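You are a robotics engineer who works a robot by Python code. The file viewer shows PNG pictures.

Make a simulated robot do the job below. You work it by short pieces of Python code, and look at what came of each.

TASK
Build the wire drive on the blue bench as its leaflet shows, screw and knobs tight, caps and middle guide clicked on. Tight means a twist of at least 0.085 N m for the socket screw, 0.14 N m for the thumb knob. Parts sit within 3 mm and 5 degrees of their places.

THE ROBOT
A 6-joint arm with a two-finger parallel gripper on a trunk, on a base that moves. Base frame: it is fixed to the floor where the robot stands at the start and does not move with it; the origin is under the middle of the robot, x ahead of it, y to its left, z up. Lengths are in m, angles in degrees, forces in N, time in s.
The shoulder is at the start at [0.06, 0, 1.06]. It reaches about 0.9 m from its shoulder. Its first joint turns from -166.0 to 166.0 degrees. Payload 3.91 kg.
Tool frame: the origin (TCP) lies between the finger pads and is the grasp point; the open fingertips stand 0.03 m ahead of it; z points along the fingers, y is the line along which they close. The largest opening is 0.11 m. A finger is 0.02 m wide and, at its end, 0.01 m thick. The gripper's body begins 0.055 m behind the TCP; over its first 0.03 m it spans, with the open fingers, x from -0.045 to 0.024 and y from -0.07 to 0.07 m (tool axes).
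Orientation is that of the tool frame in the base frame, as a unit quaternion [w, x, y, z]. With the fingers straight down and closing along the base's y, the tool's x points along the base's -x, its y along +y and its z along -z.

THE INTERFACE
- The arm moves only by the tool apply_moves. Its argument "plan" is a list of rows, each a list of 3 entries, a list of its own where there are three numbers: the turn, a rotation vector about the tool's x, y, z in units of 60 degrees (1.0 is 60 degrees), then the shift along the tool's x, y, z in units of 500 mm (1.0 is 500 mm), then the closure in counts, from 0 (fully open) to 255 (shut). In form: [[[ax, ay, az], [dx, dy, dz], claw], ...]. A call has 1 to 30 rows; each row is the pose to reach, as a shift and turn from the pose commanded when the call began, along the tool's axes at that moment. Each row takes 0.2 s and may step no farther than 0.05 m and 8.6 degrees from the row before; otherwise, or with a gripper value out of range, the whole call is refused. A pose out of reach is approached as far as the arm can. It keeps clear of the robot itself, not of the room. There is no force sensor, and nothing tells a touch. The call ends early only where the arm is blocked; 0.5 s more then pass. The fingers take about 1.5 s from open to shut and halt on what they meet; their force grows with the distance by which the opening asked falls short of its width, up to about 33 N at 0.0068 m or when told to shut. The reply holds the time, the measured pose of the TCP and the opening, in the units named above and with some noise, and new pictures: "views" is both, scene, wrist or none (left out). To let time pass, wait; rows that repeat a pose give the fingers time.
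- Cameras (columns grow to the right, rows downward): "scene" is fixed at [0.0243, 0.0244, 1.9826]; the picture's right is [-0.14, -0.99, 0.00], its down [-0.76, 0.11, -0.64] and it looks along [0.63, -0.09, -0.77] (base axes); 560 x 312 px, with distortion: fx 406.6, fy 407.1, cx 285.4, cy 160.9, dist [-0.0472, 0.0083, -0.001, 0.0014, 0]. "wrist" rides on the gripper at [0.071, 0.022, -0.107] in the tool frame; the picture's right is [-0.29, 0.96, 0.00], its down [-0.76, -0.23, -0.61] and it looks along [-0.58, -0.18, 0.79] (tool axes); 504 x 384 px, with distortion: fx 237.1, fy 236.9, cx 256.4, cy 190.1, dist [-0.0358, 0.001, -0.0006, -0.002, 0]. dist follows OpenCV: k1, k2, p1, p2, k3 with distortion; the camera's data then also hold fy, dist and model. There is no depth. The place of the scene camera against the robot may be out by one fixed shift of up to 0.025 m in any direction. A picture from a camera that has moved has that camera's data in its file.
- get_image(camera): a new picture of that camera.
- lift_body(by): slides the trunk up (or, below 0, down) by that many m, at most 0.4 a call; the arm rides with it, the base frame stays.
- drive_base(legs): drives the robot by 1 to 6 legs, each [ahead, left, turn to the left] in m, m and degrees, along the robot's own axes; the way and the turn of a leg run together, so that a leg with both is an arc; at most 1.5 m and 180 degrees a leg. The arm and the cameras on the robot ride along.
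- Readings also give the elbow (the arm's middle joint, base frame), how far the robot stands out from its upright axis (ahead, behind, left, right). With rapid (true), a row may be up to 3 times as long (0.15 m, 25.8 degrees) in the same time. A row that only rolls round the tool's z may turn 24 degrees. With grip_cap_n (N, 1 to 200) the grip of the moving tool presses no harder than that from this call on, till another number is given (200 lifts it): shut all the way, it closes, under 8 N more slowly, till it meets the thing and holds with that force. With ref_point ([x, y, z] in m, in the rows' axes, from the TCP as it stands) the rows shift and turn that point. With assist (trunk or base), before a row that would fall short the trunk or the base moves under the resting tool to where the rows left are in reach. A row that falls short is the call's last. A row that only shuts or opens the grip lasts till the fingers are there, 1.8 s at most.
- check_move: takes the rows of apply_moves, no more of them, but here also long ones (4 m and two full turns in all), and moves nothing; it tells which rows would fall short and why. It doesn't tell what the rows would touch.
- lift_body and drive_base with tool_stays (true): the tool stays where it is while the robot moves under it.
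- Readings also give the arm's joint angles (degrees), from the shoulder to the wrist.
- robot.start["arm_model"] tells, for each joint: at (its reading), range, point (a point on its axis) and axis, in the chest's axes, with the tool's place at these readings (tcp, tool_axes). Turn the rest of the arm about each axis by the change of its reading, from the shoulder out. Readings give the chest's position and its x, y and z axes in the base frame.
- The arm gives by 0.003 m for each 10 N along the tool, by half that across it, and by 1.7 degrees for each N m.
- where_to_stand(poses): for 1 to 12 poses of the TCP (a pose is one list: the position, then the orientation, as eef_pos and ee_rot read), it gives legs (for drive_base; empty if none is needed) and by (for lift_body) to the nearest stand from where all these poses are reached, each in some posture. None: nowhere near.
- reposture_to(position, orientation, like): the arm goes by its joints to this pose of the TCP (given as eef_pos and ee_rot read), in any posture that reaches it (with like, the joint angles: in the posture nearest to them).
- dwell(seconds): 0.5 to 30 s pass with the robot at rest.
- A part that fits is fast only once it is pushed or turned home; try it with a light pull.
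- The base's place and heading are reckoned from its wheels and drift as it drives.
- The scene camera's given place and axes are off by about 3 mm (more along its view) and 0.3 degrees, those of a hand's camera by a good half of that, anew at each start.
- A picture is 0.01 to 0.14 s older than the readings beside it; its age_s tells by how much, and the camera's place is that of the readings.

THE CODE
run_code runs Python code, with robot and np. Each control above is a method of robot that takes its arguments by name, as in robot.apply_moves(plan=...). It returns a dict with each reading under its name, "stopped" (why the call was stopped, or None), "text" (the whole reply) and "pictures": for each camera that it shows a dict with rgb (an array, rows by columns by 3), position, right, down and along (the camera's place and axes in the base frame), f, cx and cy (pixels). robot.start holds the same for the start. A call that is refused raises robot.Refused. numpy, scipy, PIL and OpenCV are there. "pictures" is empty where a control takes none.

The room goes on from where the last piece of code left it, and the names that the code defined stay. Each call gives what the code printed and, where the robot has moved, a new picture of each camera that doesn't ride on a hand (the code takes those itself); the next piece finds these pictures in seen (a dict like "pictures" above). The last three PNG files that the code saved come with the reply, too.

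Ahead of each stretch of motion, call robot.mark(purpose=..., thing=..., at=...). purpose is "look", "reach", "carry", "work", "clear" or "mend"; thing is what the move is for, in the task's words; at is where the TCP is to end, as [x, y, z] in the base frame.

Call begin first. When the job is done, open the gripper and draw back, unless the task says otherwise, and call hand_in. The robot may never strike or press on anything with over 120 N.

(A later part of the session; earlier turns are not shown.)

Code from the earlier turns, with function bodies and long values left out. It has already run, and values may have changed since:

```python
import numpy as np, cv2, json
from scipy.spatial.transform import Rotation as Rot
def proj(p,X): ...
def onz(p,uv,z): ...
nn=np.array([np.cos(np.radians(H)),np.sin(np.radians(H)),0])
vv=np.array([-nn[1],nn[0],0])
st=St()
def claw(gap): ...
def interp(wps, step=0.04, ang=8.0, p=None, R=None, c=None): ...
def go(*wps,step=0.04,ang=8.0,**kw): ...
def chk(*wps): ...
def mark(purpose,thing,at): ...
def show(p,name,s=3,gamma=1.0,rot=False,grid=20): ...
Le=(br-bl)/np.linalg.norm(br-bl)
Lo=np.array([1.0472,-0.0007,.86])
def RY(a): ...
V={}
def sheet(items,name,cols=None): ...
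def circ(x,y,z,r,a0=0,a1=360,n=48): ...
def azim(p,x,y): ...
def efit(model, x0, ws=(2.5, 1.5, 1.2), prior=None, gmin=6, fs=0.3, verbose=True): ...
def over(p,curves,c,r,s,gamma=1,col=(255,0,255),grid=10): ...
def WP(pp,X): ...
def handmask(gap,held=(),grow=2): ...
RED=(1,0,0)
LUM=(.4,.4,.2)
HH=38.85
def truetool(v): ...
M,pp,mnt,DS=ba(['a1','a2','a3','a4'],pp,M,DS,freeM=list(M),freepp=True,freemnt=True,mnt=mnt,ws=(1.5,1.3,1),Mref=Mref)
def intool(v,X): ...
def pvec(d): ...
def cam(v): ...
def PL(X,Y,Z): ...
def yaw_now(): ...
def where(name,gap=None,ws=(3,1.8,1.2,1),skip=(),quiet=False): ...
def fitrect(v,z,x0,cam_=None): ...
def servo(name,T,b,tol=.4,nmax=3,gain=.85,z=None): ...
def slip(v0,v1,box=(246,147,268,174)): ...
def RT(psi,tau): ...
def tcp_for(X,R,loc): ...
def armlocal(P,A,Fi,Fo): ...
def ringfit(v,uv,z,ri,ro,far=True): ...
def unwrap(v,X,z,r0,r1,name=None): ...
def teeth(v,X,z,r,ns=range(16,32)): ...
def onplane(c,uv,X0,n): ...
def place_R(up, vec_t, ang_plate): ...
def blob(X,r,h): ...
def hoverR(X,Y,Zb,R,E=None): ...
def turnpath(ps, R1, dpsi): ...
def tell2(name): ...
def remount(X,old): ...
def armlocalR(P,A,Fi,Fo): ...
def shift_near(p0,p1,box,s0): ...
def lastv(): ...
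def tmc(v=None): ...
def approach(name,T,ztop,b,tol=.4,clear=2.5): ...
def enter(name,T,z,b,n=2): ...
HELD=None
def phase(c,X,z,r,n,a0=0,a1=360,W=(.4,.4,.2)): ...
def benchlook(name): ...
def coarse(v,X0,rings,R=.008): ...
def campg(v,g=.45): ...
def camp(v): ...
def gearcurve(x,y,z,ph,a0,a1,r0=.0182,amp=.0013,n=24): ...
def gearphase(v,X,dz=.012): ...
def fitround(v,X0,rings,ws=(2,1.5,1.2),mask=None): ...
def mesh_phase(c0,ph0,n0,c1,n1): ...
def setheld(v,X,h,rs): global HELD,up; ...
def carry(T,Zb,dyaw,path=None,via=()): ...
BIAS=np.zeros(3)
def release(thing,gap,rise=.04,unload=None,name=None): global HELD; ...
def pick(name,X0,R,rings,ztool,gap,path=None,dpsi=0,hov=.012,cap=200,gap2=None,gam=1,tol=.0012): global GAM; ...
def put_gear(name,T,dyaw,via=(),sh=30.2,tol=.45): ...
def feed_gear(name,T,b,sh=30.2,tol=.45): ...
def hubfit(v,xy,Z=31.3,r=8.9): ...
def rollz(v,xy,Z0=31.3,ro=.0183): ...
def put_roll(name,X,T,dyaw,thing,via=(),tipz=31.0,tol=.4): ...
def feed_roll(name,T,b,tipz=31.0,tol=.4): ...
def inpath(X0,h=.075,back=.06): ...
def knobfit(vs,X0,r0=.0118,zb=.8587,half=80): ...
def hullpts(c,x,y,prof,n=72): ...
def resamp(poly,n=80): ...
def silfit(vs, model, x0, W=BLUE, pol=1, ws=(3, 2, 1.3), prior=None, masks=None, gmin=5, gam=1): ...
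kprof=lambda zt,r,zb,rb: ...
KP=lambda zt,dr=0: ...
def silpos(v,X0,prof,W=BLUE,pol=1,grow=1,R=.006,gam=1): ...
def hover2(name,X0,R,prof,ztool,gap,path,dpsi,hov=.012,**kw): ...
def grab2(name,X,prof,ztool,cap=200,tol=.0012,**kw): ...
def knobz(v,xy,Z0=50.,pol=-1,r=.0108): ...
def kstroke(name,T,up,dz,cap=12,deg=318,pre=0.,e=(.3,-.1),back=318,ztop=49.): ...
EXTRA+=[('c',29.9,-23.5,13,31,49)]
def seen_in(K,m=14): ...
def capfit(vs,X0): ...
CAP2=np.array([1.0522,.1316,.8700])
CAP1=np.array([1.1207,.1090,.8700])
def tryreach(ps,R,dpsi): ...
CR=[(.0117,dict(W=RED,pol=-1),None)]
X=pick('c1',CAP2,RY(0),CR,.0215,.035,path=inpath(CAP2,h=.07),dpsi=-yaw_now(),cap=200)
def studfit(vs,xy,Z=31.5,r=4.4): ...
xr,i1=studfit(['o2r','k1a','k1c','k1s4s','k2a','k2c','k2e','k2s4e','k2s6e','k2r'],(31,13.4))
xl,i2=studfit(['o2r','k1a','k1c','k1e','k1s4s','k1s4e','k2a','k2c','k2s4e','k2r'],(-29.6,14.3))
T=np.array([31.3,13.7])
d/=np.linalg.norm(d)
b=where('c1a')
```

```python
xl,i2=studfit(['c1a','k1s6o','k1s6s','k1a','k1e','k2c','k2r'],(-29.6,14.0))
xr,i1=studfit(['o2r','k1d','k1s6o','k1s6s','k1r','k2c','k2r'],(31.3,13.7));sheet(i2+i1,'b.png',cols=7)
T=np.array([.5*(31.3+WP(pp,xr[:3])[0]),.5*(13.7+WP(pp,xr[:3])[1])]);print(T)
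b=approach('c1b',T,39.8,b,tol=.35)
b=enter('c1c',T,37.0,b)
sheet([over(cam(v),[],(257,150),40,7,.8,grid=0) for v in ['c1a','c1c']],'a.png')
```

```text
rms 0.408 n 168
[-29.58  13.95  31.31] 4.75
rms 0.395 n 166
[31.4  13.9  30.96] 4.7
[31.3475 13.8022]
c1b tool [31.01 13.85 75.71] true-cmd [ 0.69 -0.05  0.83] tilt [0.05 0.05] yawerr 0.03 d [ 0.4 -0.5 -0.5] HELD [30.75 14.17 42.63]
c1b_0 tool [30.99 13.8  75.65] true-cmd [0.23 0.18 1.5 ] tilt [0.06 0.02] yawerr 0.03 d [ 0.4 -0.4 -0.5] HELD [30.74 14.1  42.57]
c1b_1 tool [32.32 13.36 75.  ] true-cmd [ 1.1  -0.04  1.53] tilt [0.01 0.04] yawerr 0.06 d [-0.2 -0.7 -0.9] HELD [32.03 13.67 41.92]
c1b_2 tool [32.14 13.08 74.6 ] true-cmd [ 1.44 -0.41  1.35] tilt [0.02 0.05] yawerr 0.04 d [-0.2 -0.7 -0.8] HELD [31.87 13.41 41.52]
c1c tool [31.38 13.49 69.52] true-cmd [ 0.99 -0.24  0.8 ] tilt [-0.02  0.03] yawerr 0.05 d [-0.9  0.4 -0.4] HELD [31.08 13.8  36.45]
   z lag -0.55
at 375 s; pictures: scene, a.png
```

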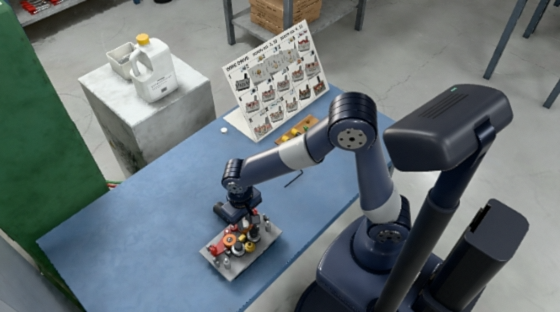

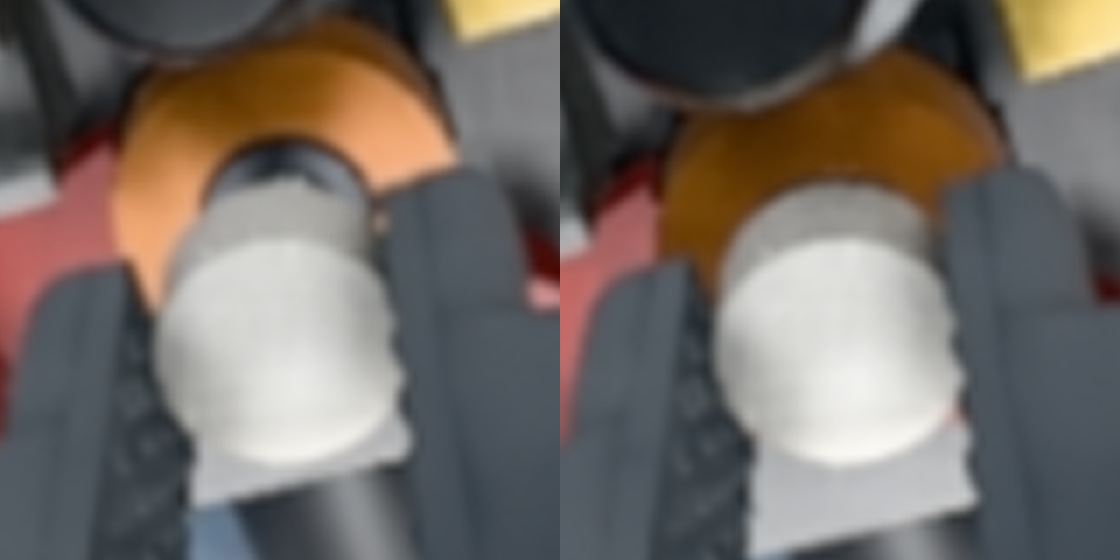

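```python
mark('work','white cap',st.p-[0,0,.005])
go(dict(p=st.p+pvec([0,0,-7.5]),n=3),quiet=True);b=where('c1e')
sheet([over(cam(v),[],(257,150),40,7,.8,grid=0) for v in ['c1c','c1e']],'a.png')
```

```text
c1e tool [31.26 13.63 64.1 ] true-cmd [ 0.87 -0.11  2.87] tilt [0.07 0.15] yawerr 0.01 d [-0.2 -0.2 -0.7] HELD [31.02 14.01 31.02]
at 376 s; pictures: scene, a.png
```

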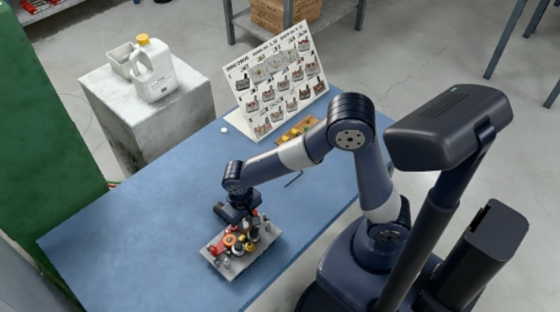

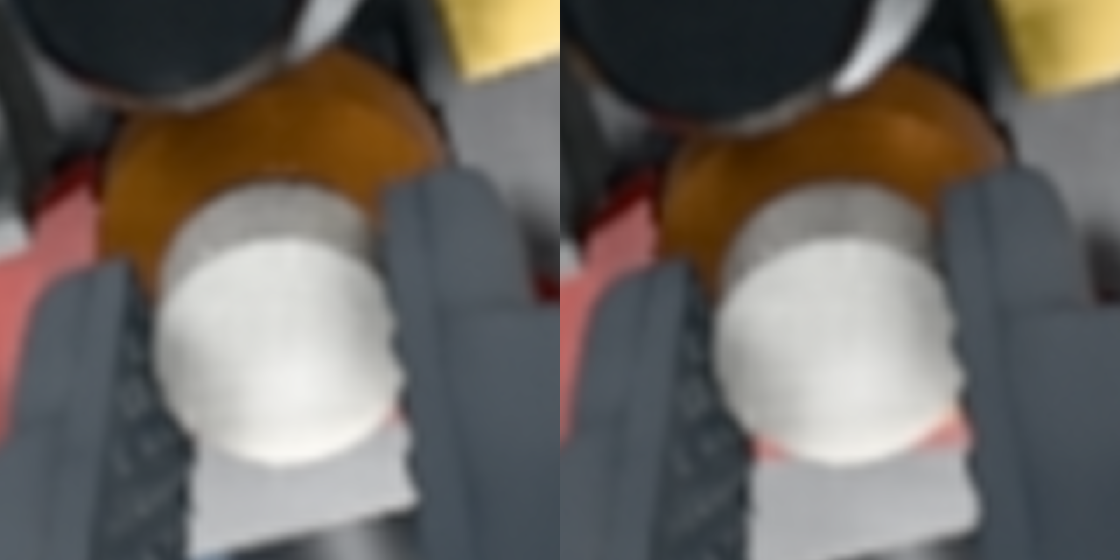

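```python
go(dict(p=st.p+pvec([0,0,-4.0]),n=2),quiet=True);b1=where('c1f')
go(dict(p=st.p+pvec([0,0,8.2]),n=4),quiet=True);b2=where('c1p')
sheet([over(cam(v),[],(240,140),(62,62),6,.8,grid=10) for v in ['c1f','c1p']],'a.png')
```

```text
c1f tool [31.25 13.54 64.04] true-cmd [ 0.86 -0.19  6.81] tilt [0.03 0.23] yawerr -0.01 d [-0.2 -0.2 -0.6] HELD [30.98 13.97 30.96]
c1p tool [31.06 13.57 65.55] true-cmd [ 0.67 -0.16  0.12] tilt [0.04 0.06] yawerr 0.00 d [-0.6 -0.  -0.6] HELD [30.8  13.9  32.47]
at 378 s; pictures: scene, a.png
```

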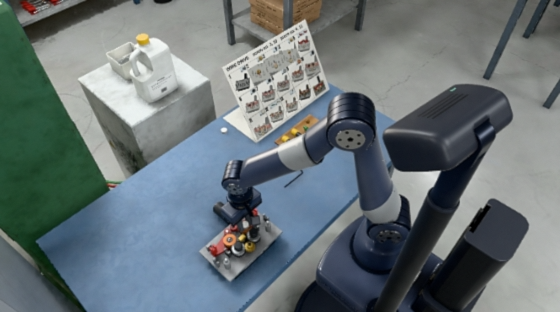

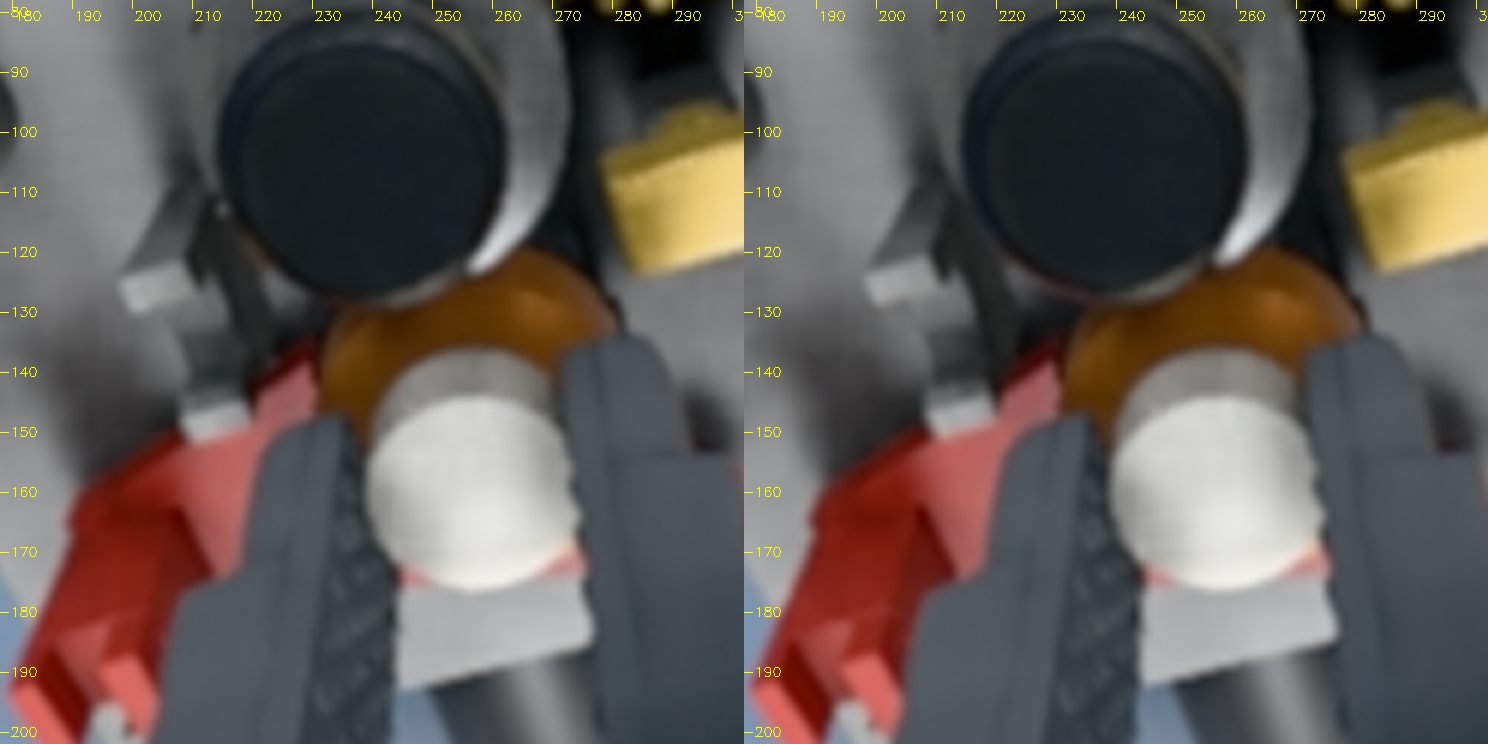

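```python
def subshift(v0,v1,box):
    g=lambda v:cv2.GaussianBlur(V[v]['rgb'].astype(np.float32),(0,0),.7)
    A,B=g(v0),g(v1);x0,y0,x1,y1=box;yy,xx=np.mgrid[y0:y1,x0:x1].astype(np.float32)
    a=A[y0:y1,x0:x1];a=(a-a.mean())/a.std();best=None
    for dx in np.arange(-3,3.01,.1):
        for dy in np.arange(-3,3.01,.1):
            b_=cv2.remap(B,xx+np.float32(dx),yy+np.float32(dy),cv2.INTER_CUBIC);b_=(b_-b_.mean())/b_.std();s=((a-b_)**2).mean()
            if best is None or s<best[0]: best=(s,dx,dy)
    return np.round(best[1:],1)
for n,bx in dict(fork=(178,165,200,196),cradle=(195,116,214,134),knob=(215,85,265,120),roll=(258,116,282,132),cap=(245,134,268,150)).items(): print(n,subshift('c1f','c1p',bx))
```

```text
fork [-0.2 -0.4]
cradle [ 0.3 -1. ]
knob [-0.4 -0.7]
roll [-0.2 -0.9]
cap [-0.1  0. ]
at 378 s; pictures: none, as the robot has not moved
```

```python
for n,(X_,bx) in dict(fork=((88,27,42),(178,183,200,200)),arm=((55,8,8),(208,151,220,170)),arm2=((50,5,8),(220,134,230,147)),roll=((22,-2,31),(265,118,283,133)),pivboss=((12,40,15),(262,171,274,178)),cradle=((57.6,-13,29.5),(195,116,214,134))).items():
    P=PL(*X_);print(n,np.round(proj(camp('c1f'),P)),'fixed would be',np.round(proj(camp('c1p'),P)-proj(camp('c1f'),P),1),'seen',subshift('c1f','c1p',bx))
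d=dict(V['c1f']);d['rgb']=128+3*(V['c1p']['rgb']-V['c1f']['rgb'])
sheet([over(d,[],(240,150),(72,62),6,1,grid=10)],'a.png')
```

```text
fork [185. 197.] fixed would be [ 0.3 -1.2] seen [-0.2 -0.4]
arm [224. 139.] fixed would be [ 0.1 -0.7] seen [ 0.  -0.8]
arm2 [229. 134.] fixed would be [ 0.  -0.6] seen [ 0.1 -0.5]
roll [264. 127.] fixed would be [-0.3 -0.8] seen [-0.1 -0.2]
pivboss [291. 165.] fixed would be [-0.4 -0.8] seen [0. 0.]
cradle [204. 126.] fixed would be [ 0.2 -0.8] seen [ 0.3 -1. ]
at 378 s; pictures: a.png
```

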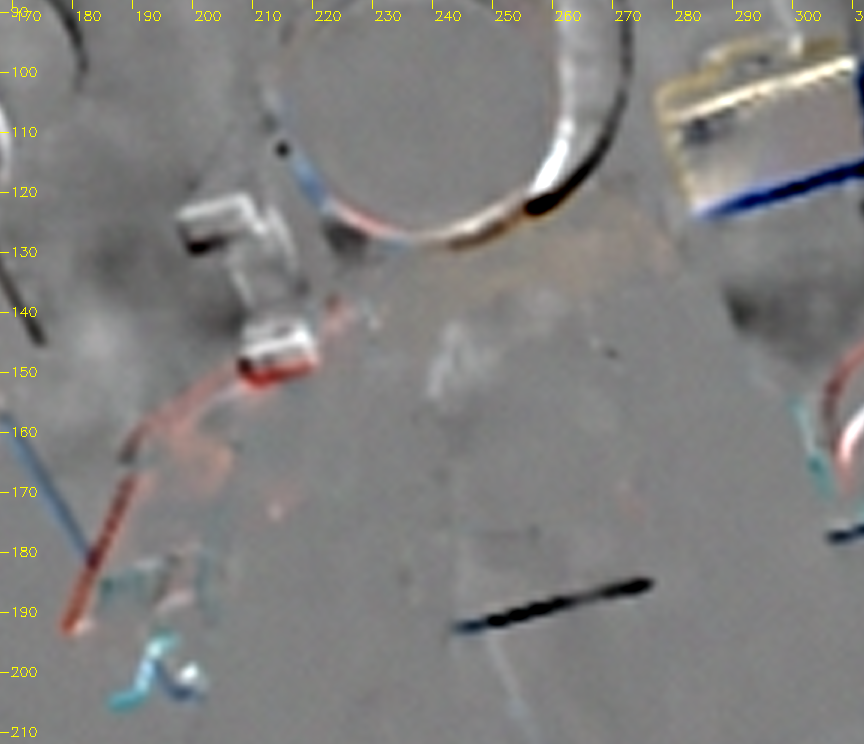

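```python
go(dict(p=st.p+pvec([0,0,-2.8])),quiet=True);where('c1q')
release('white cap',.032,rise=.04,unload=0,name='c1r')
EXTRA+=[('c',31.2,13.8,11.8,31,42.3)]
sheet([knobz('c1r',(31.2,13.85),42.2,pol=1,r=.0115)],'a.png');show(V['c1r'],'b.png',3)
```

```text
c1q tool [30.81 13.57 64.11] true-cmd [ 0.42 -0.17  1.49] tilt [0.04 0.13] yawerr -0.00 d [ 0.3 -0.7 -1.4] HELD [30.54 13.94 31.03]
c1r tool [ 31.23  13.36 103.18] true-cmd [ 0.84 -0.37  0.55] tilt [0.11 0.1 ] yawerr 0.01 d [-0.1  0.1  0.4]
c1r r 11.69 top on axis [30.61 14.02 41.99]
at 380 s; pictures: scene, a.png, b.png
```

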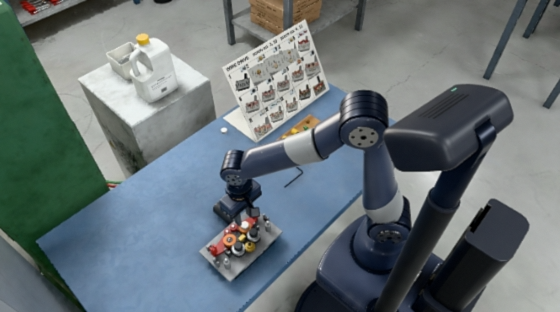

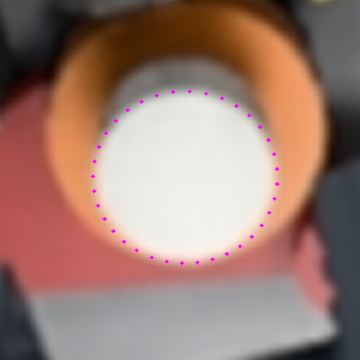

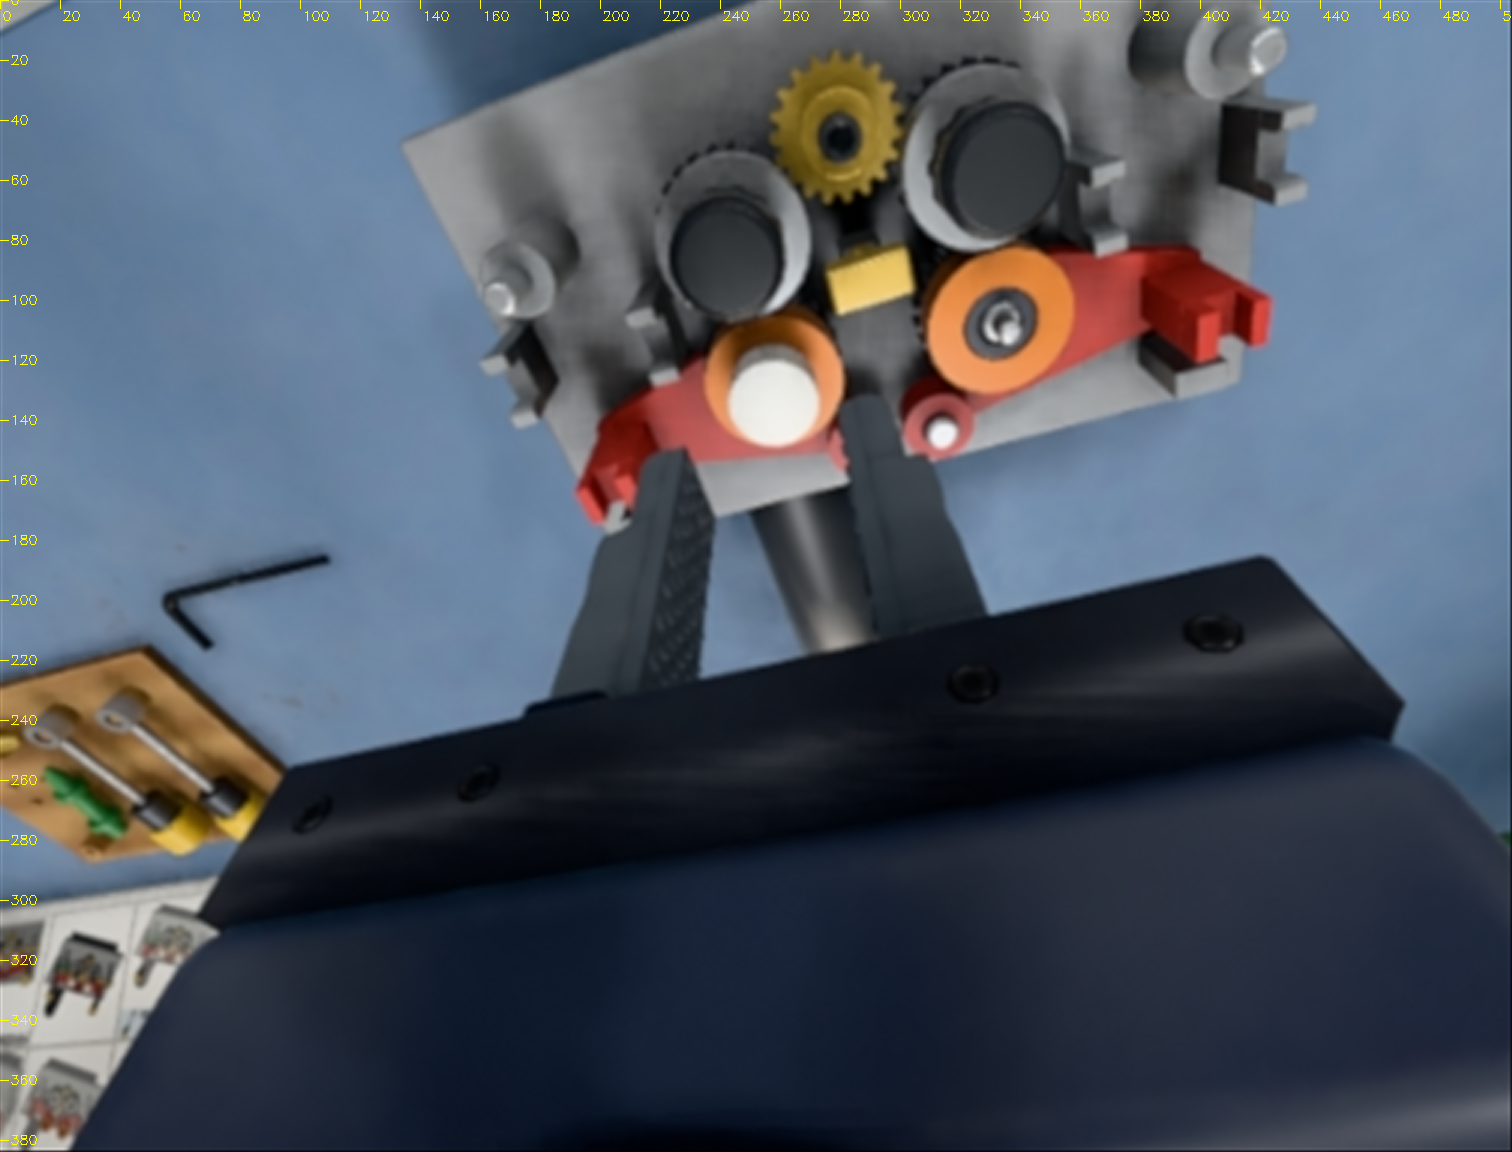

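```python
c=camp('c1h')
for px in [(52,55),(120,152),(177,235),(43,50)]: print(px,round((onz(c,px,.8605)-Lo)@Le*1e3,1))
print('cap1 proj',proj(c,CAP1))
HP=np.array([[x,y,z] for x in(-.045,.024) for y in(-.07,.07) for z in(-.055,-.085)]+[[.06*np.cos(a),.06*np.sin(a),z] for a in np.arange(0,6.28,.5) for z in(-.11,-.16,-.25)]+[[x,y,z] for x in(.05,.1) for y in(-.03,.07) for z in(-.085,-.13)]+[[x,y,z] for x in (-.01,.01) for y,z in((-.03,.03),(.03,.03),(-.04,-.04),(.04,-.04))])
def leaflet_clear(poses):
    o=[]
    for p,R,c_ in poses:
        W=p+R.apply(HP)-Lo;le=W@Le;dep=W@nn;k=dep>-.02
        o.append(round(-le[k].max()*1e3) if k.any() else None)
    return o
Rc=RT(-68,28);zl=np.array([.0019,.0002,.0241]);tgc=tcp_for(CAP1,Rc,zl)-np.array([0,0,.002])
hov=tgc+Rc.apply([0,0,-.012])+[0,0,.008]
P2=hov+Rc.apply([0,0,-.035])-nn*.06+vv*.015
wps=turnpath([st.p*.5+P2*.5+vv*.02+[0,0,.02],P2],Rc,-68)+[dict(p=hov,R=Rc)]
print(leaflet_clear(interp(wps+[dict(p=tgc)],.045,8)));print(chk(*(wps+[dict(p=tgc)])))
print('low points',np.round(((tgc+Rc.apply(HP))[:,2]-.859)*1e3)[-16:], [np.round(w['p'],3) for w in wps])
```

```text
(52, 55) 1.7
(120, 152) 0.9
(177, 235) 2.5
(43, 50) 5.0
cap1 proj [201.1306 205.4133]
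[None, None, None, None, None, 223, 166, 114, 75, 44, 30, 16, 10]
every row is in reach
low points [ 83. 122.  83. 122.  59.  99.  59.  99.   9.   9.  71.  71.  -0.  -0.  62.  62.] [array([0.83 , 0.096, 0.993]), array([1.037, 0.098, 0.94 ]), array([1.107, 0.116, 0.909])]
at 380 s; pictures: scene
```

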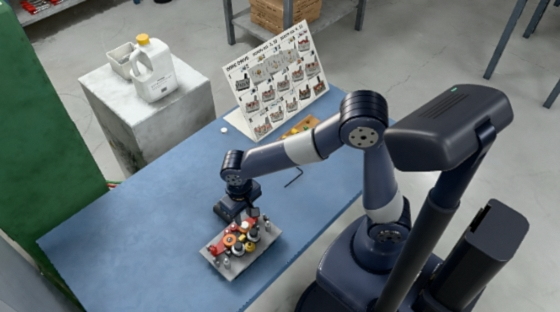

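```python
Rc=RT(-70,30);zl=np.array([.00175,.0002,.0244]);tgc=tcp_for(CAP1,Rc,zl)-np.array([0,0,.002])
hov=tgc+Rc.apply([0,0,-.010])+[0,0,.010]
P2=hov+Rc.apply([0,0,-.03])-nn*.06+vv*.012
wps=turnpath([st.p*.5+P2*.5+vv*.02+[0,0,.02],P2],Rc,-70)+[dict(p=hov,R=Rc)];wps[0]['c']=claw(.034)
print(leaflet_clear(interp(wps+[dict(p=tgc)],.045,8)));t_=chk(*(wps+[dict(p=tgc+nn*.006)]));print(t_)
assert 'every row' in t_
mark('reach','white cap',tgc)
go(*wps,step=.04);benchlook('c2h');print(st.last['joint angles'])
X,rr,im=fitround('c2h',coarse('c2h',CAP1,CR),CR,mask=handmask(st.last['finger_gap'],grow=1));t=truetool('c2h')[0]
print(X,np.round((X-CAP1)*1e3,1),rr*1e3,'err',np.round((t-st.p)*1e3,1),'eef',np.round((st.last['eef_pos']-st.p)*1e3,1));sheet([im],'a.png');show(V['c2h'],'b.png',3)
```

```text
[None, None, None, None, None, 226, 173, 141, 88, 68, 45, 33, 21, 16]
every row is in reach
  t 383.5 gap 0.034 q7 82.3 eef-cmd [1.1 0.9 0.2] 
[-6.3, 78.9, 0.0, 18.3, -30.1, 77.2, 82.3]
[1.1219 0.1065 0.87  ] [ 1.2 -2.5  0. ] [11.6791] err [1.4 0.7 1.2] eef [1.1 0.9 0.2]
at 384 s; pictures: scene, a.png, b.png
```

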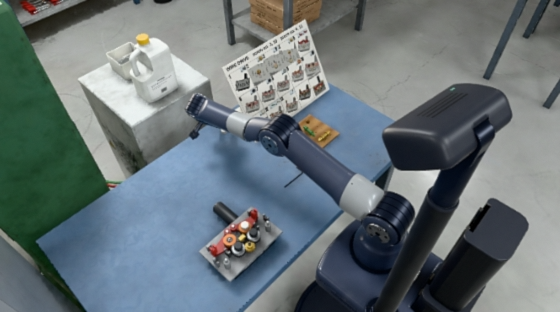

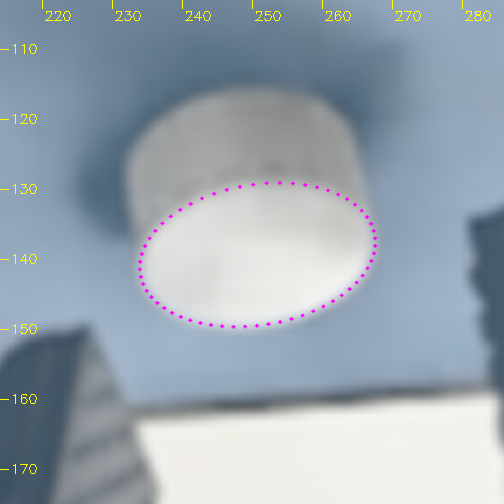

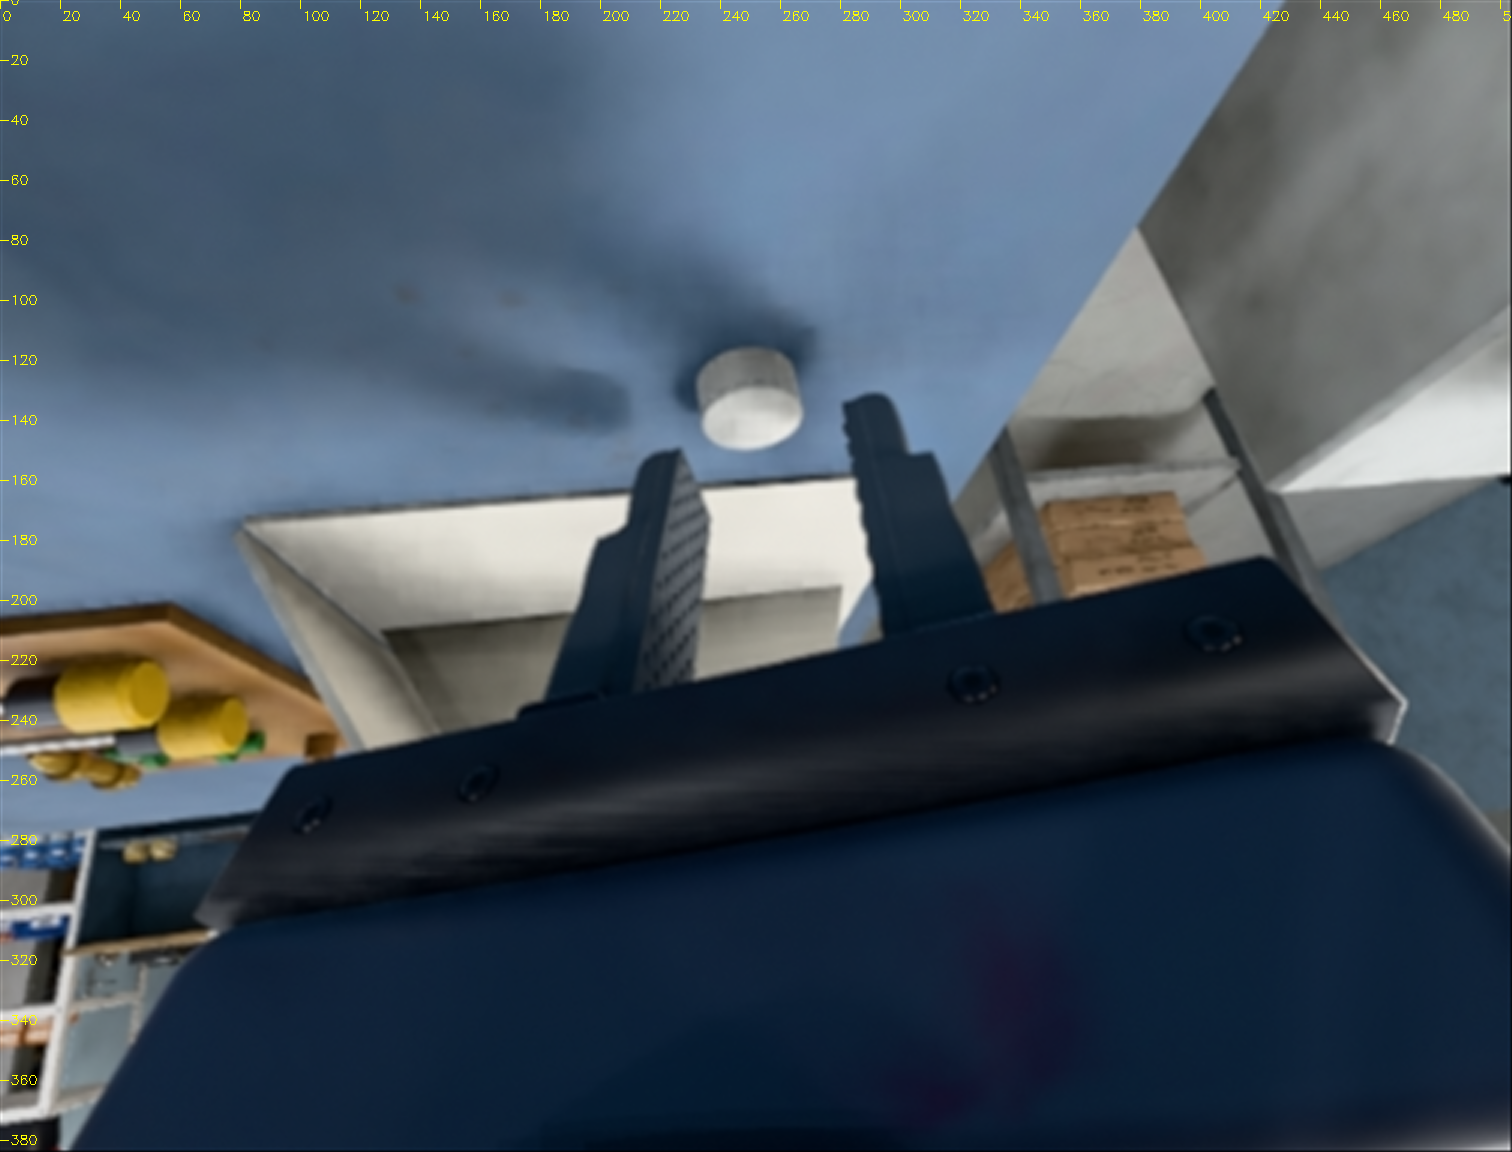

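```python
X0=np.array([1.1214,.1076,.870]);tg=tcp_for(X0,Rc,zl)-np.array([.0012,.0005,.0007])
go(dict(p=tg+Rc.apply([0,0,-.005])+[0,0,.004]),dict(p=tg));benchlook('c2d')
mk=handmask(st.last['finger_gap'],grow=1)
X,rr,im=fitround('c2d',coarse('c2d',X0,CR,.004),CR,mask=mk);t=truetool('c2d')[0]
print(X,rr*1e3,'in tool',np.round(intool('c2d',X)*1e3,2),'err',np.round((t-st.p)*1e3,1));sheet([im],'a.png')
def caprange(v,X,r=.01154,h=.011):
    # cap centre from its apparent size: top disc and the near lower edge
    c=camp(v);a=azim(c,*X[:2]);mk=handmask(V[v]['read']['finger_gap'],grow=1);mf=lambda uv:mk[np.clip(np.round(uv[:,1]).astype(int),0,383),np.clip(np.round(uv[:,0]).astype(int),0,503)]==0
    m=lambda x:[(c,circ(x[0],x[1],x[2],r,0,354,60),dict(W=RED,pol=1,mask=mf))]
    x=efit(m,X,ws=(1.5,1.2),gmin=3,verbose=False);print(v,'by size',x,np.round(intool(v,x)*1e3,2));return x
for v in ['c1h','c1d','c1g']: caprange(v,np.array([1.0522,.1323,.87]))
caprange('c2h',X0);caprange('c2d',X);
```

```text
t 384.4 gap 0.034 q7 83.2 eef-cmd [-0.5 -0.9  0.6] 
[1.1226 0.107  0.87  ] [11.7424] in tool [-0.54  1.21 26.05] err [-0.6  0.5  1. ]
c1h by size [1.0522 0.1324 0.8699] [-1.22  0.06 43.68]
c1d by size [1.0527 0.1314 0.8698] [ 0.06 -0.44 22.16]
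c1g by size [1.052  0.1322 0.8704] [-0.08  0.3  21.72]
c2h by size [1.1207 0.1075 0.8711] [ 5.95 -2.41 41.32]
c2d by size [1.1208 0.1085 0.8714] [ 0.73  1.56 23.73]
at 384 s; pictures: scene, a.png
```

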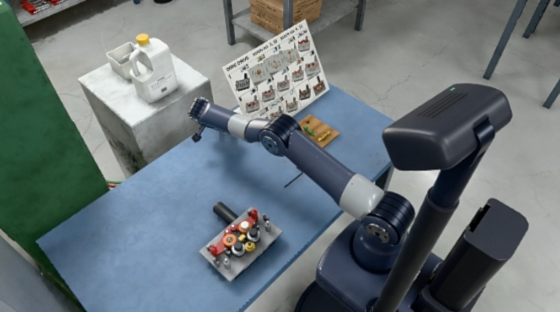

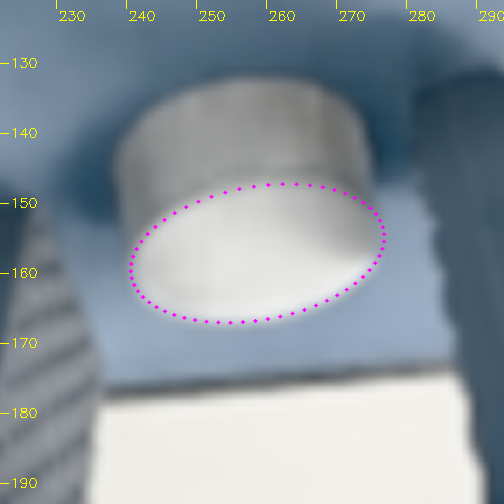

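```python
go(dict(p=st.p+st.R.apply([-.0006,.0011,0])),dict(c=255),grip_cap_n=200);benchlook('c2g')
mk=handmask(st.last['finger_gap'],grow=1)
Xp,rr,im=fitround('c2g',coarse('c2g',X,CR,.003),CR,mask=mk);print(Xp,rr*1e3,np.round(intool('c2g',Xp)*1e3,2))
Xs=caprange('c2g',Xp);sheet([im],'a.png')
print('image shift d->g',subshift('c2d','c2g',(246,128,270,152)))
```

```text
t 385.0 gap 0.0219 q7 82.9 eef-cmd [-0.4  0.6 -0.3] 
[1.1234 0.1071 0.87  ] [11.9398] [-0.34  0.33 26.29]
c2g by size [1.1197 0.1103 0.8729] [ 2.37  1.13 21.35]
image shift d->g [-2.2  0. ]
at 385 s; pictures: scene, a.png
```

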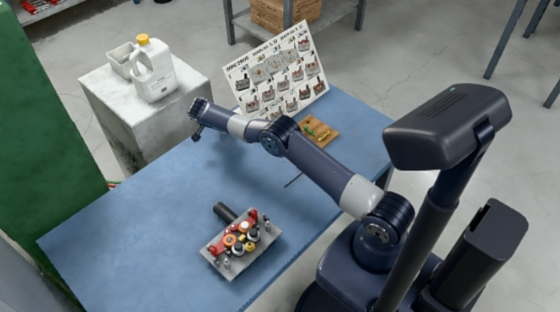

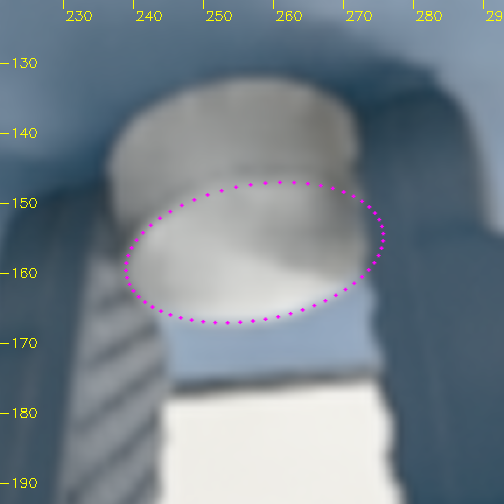

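```python
cprof=lambda zt,r,h:[(r,zt),(r,zt-h)]
ims=[]
for W,nm in (((1,0,0),'R'),((1,0,-1),'R-B'),((.8,0,-.4),'mix')):
    for v,X_ in (('c1h',(1.0521,.1324)),('c1d',(1.0526,.1314)),('c2h',(1.1219,.1065)),('c2d',(1.1226,.107))):
        mk=handmask(V[v]['read']['finger_gap'],grow=1)
        x,f=silfit([v],lambda x,i:(x[0],x[1],cprof(.87,x[2],x[3])),[X_[0],X_[1],.0116,.011],W=W,pol=-1,ws=(2,1.5,1.2),masks=[mk],gmin=4)
        print(nm,v,np.round(x[2:]*1e3,2),round(silfit.rms,2),np.round(intool(v,np.r_[x[:2],.87])*1e3,2))
        if nm=='mix': ims+=f(30,7,1)
sheet(ims,'a.png')
```

```text
R c1h [11.42 11.96] 0.21 [-1.32  0.01 43.59]
R c1d [11.46 11.81] 0.17 [ 0.1  -0.48 21.95]
R c2h [11.63 11.41] 0.16 [ 5.04 -2.77 43.15]
R c2d [11.74 11.23] 0.15 [-0.61  1.2  26.09]
R-B c1h [11.62 11.6 ] 0.08 [-1.22  0.03 43.59]
R-B c1d [11.62 11.83] 0.08 [ 0.1  -0.52 21.95]
R-B c2h [11.69 11.48] 0.06 [ 5.   -2.77 43.17]
R-B c2d [11.67 11.68] 0.09 [-0.8   1.03 26.2 ]
mix c1h [11.44 11.94] 0.19 [-1.31  0.02 43.59]
mix c1d [11.48 11.83] 0.13 [ 0.09 -0.48 21.95]
mix c2h [11.62 11.47] 0.12 [ 5.01 -2.76 43.17]
mix c2d [11.71 11.34] 0.11 [-0.66  1.19 26.12]
at 385 s; pictures: a.png
```

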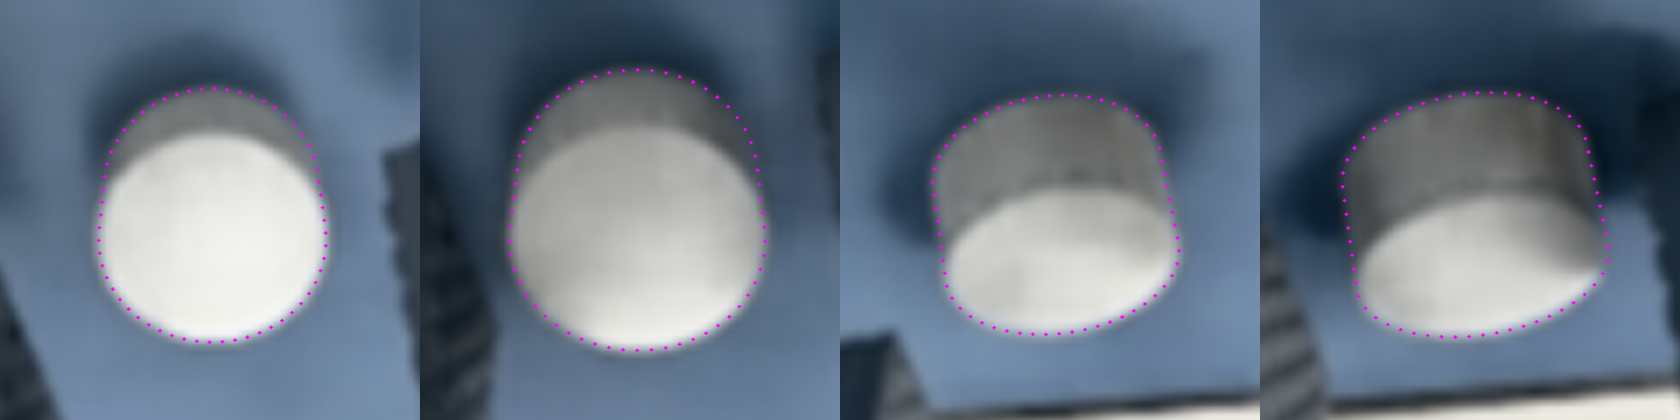

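```python
mk=handmask(V['c2g']['read']['finger_gap'],grow=1)
x,f=silfit(['c2g'],lambda x,i:(x[0],x[1],cprof(.8706,.01162,.0117)),[1.1226,.1076],W=(1,0,-1),pol=-1,ws=(2,1.5,1.2),masks=[mk],gmin=4);Xg=np.r_[x,.8706];loc=intool('c2g',Xg);print(np.round(loc*1e3,2),silfit.rms)
t,Rt=truetool('c2g');loc[1]=.5*(loc[1]+.0002);Xg=t+Rt.apply(loc)
setheld('c2g',Xg,.011,[(.012,0,.0115)])
T=np.array([-29.6,13.95])
R1=Rot.from_euler('z',70,degrees=True)*HELD['Rg']*Rot.from_rotvec(BIAS);tg=hoverR(T[0],T[1],54,R1)
Q1=st.p+st.R.apply([0,0,-.012])+[0,0,.008];Q2=Q1+st.R.apply([0,0,-.03])-nn*.06+vv*.012
d=Q2-tg;d[2]=0;d/=np.linalg.norm(d)
ps=[Q2,tg+d*.14+[0,0,.03],tg+d*.03+[0,0,.014],tg]
p_save=st.p.copy();st.p=Q1;wps=[dict(p=Q1)]+turnpath(ps,R1,70);st.p=p_save
print(leaflet_clear(interp(wps,.045,8)));t_=chk(*wps);print(t_);assert 'every row' in t_
mark('carry','white cap',tg-[0,0,.02])
go(*wps,step=.045);b=where('c2a');print(st.last['joint angles']);show(V['c2a'],'a.png',3)
```

```text
[-0.14  0.02 25.48] 0.07967691345546946
[20, 27, 35, 70, 96, 167, None, None, None, None, None, None, None, None]
every row is in reach
  t 389.0 gap 0.0219 q7 84.4 eef-cmd [ 0.3 -0.6  1.5] 
c2a tool [-28.95  -0.38  86.91] true-cmd [ 1.8  -0.83  1.14] tilt [-0.17 28.69] yawerr 0.12 d [-0.6 -1.6 -1. ] HELD [-29.18  12.49  53.93]
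[-54.3, 23.1, 0.0, 106.7, -40.5, 39.1, 84.4]
at 389 s; pictures: scene, a.png
```

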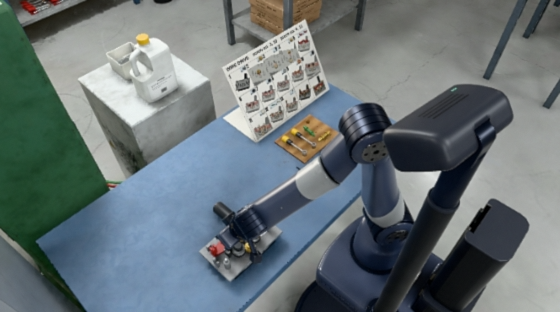

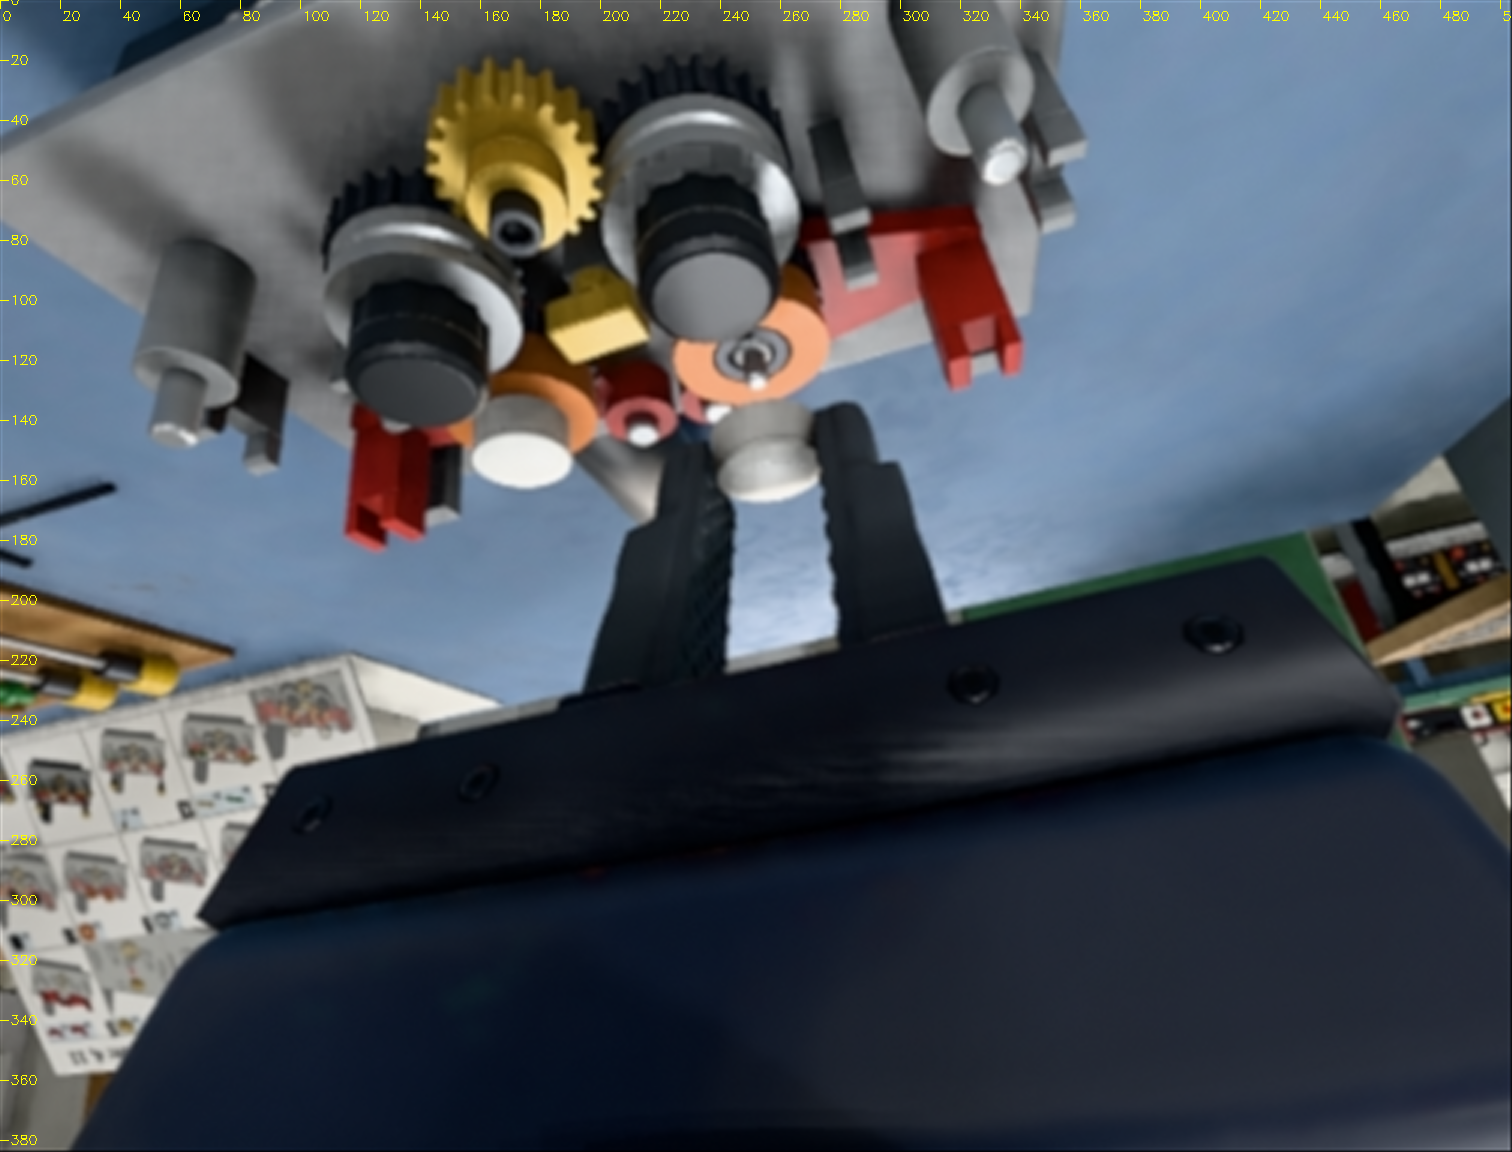

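```python
print('in-hand shift',subshift('c2g','c2a',(246,140,268,166)))
c=camp('c2a');sheet([over(c,[circ(*PL(-29.6,13.95,31.3),.0047,0,340,18),circ(*PL(-29.6,13.95,39.5),.002,0,330,10),circ(*PL(-29.6,14.1,31.3),.0184,0,354,40),circ(*PL(30.7,13.95,42.1),.0116,0,350,30),circ(*PL(-29.9,-23.5,48.6),.0105,0,350,30)],(225,125),(75,50),9,1)],'a.png')
```

```text
in-hand shift [ 1.6 -0.4]
at 389 s; pictures: a.png
```

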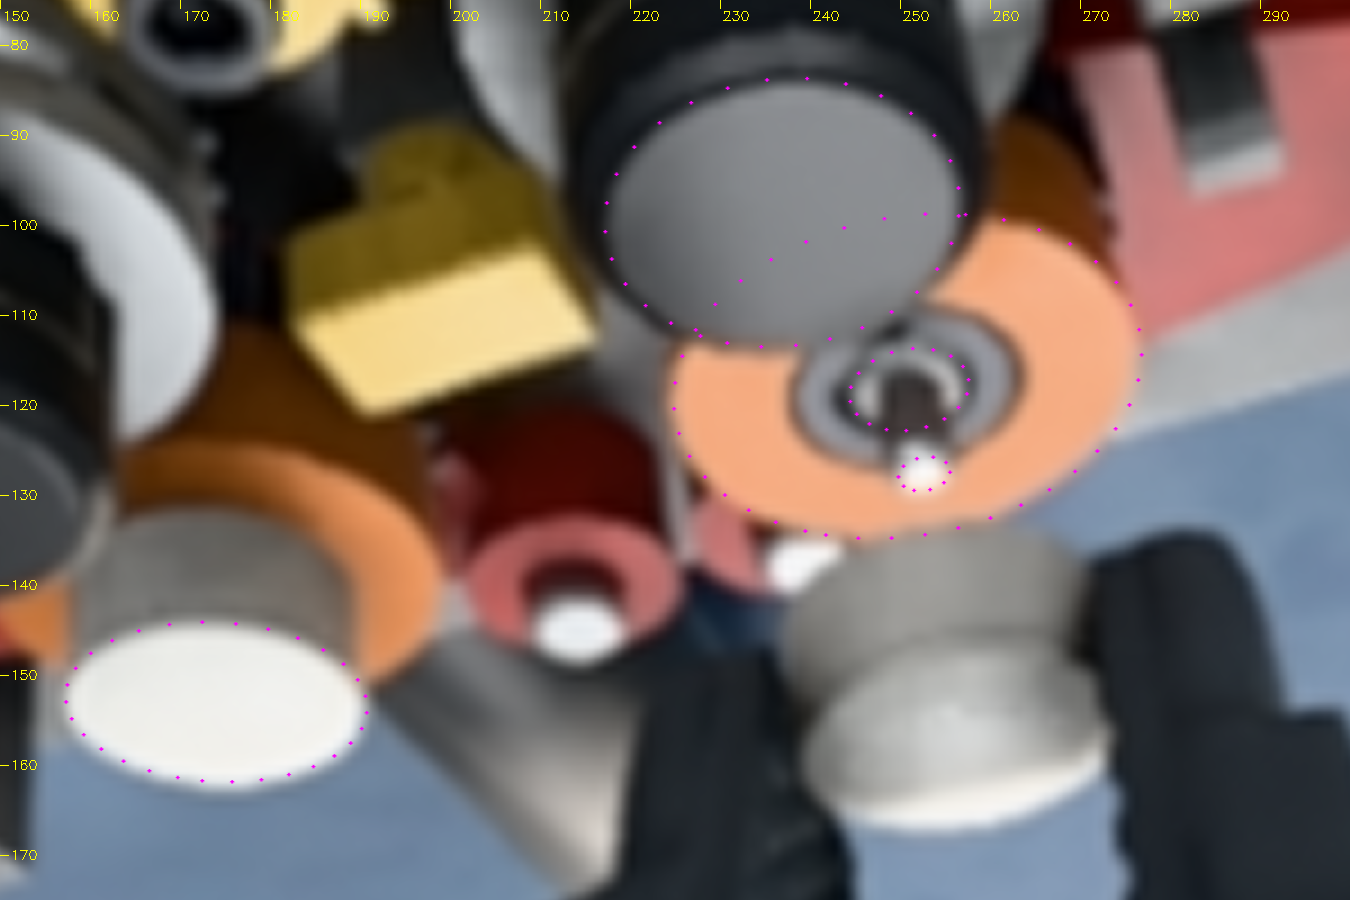

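```python
T=np.array([-29.6,14.0])
b=approach('c2b',T,39.8,b,tol=.45)
b=enter('c2c',T,37.0,b)
sheet([over(cam(v),[],(257,145),40,7,.8,grid=0) for v in ['c2a',lastv()]],'a.png')
```

```text
c2b tool [-29.71  -0.44  75.7 ] true-cmd [ 1.21 -1.83  1.57] tilt [-0.2  28.62] yawerr 0.15 d [-1.  -1.  -0.5] HELD [-29.97  12.38  42.69]
c2b_0 tool [-28.9    1.35  75.19] true-cmd [ 1.75 -1.26  1.83] tilt [-0.15 28.62] yawerr 0.13 d [-0.7 -1.3  0.1] HELD [-29.12  14.17  42.19]
c2b_1 tool [-30.06   1.54  74.37] true-cmd [ 0.95 -0.95  1.42] tilt [-0.12 28.69] yawerr 0.10 d [-0.5 -1.4  0.5] HELD [-30.26  14.4   41.38]
c2b_2 tool [-28.81   2.73  74.83] true-cmd [1.7  0.55 1.73] tilt [-0.27 28.86] yawerr 0.09 d [ 0.6 -0.1 -1.2] HELD [-29.12  15.71  41.89]
c2c tool [-29.37   2.84  71.45] true-cmd [1.44 1.68 3.24] tilt [-0.17 29.01] yawerr -0.10 d [ 0.4  0.5 -0.6] HELD [-29.63  15.92  38.55]
   z lag 1.51
at 392 s; pictures: scene, a.png
```

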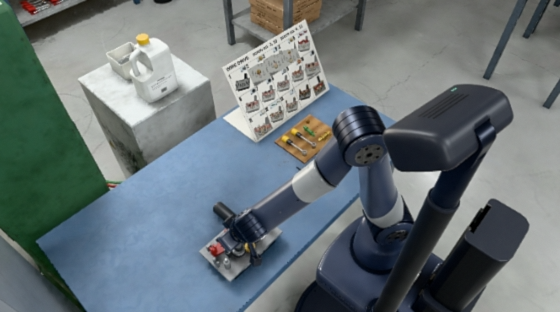

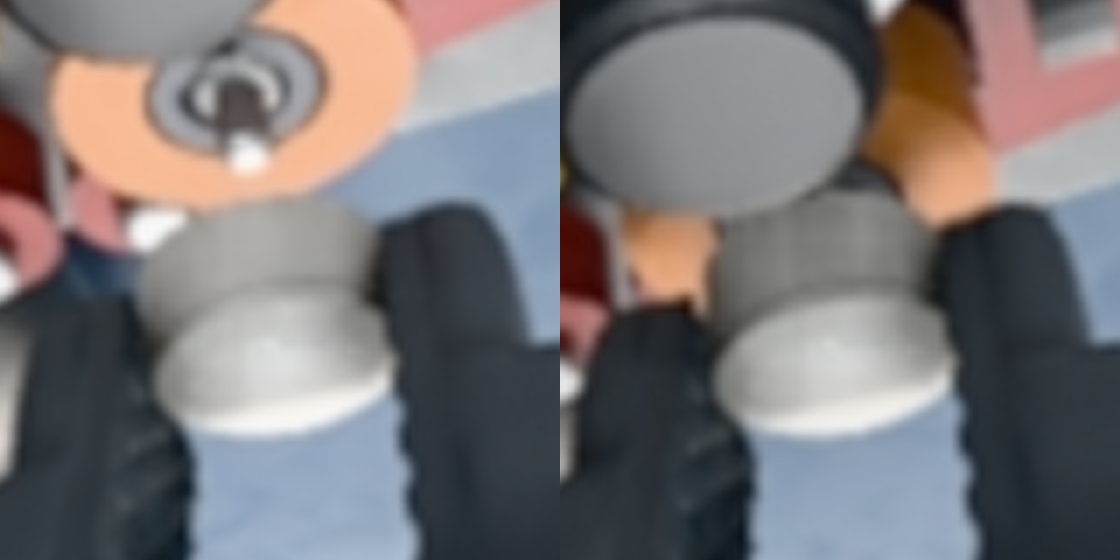

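```python
go(dict(p=st.p+pvec([0,-1.1,.4]),n=2),quiet=True);b=where('c2c2')
```

```text
c2c2 tool [-29.34   2.39  71.11] true-cmd [1.46 2.34 2.5 ] tilt [-0.2  28.96] yawerr -0.08 d [ 0.5  0.4 -0.9] HELD [-29.62  15.44  38.2 ]
at 393 s; pictures: scene
```

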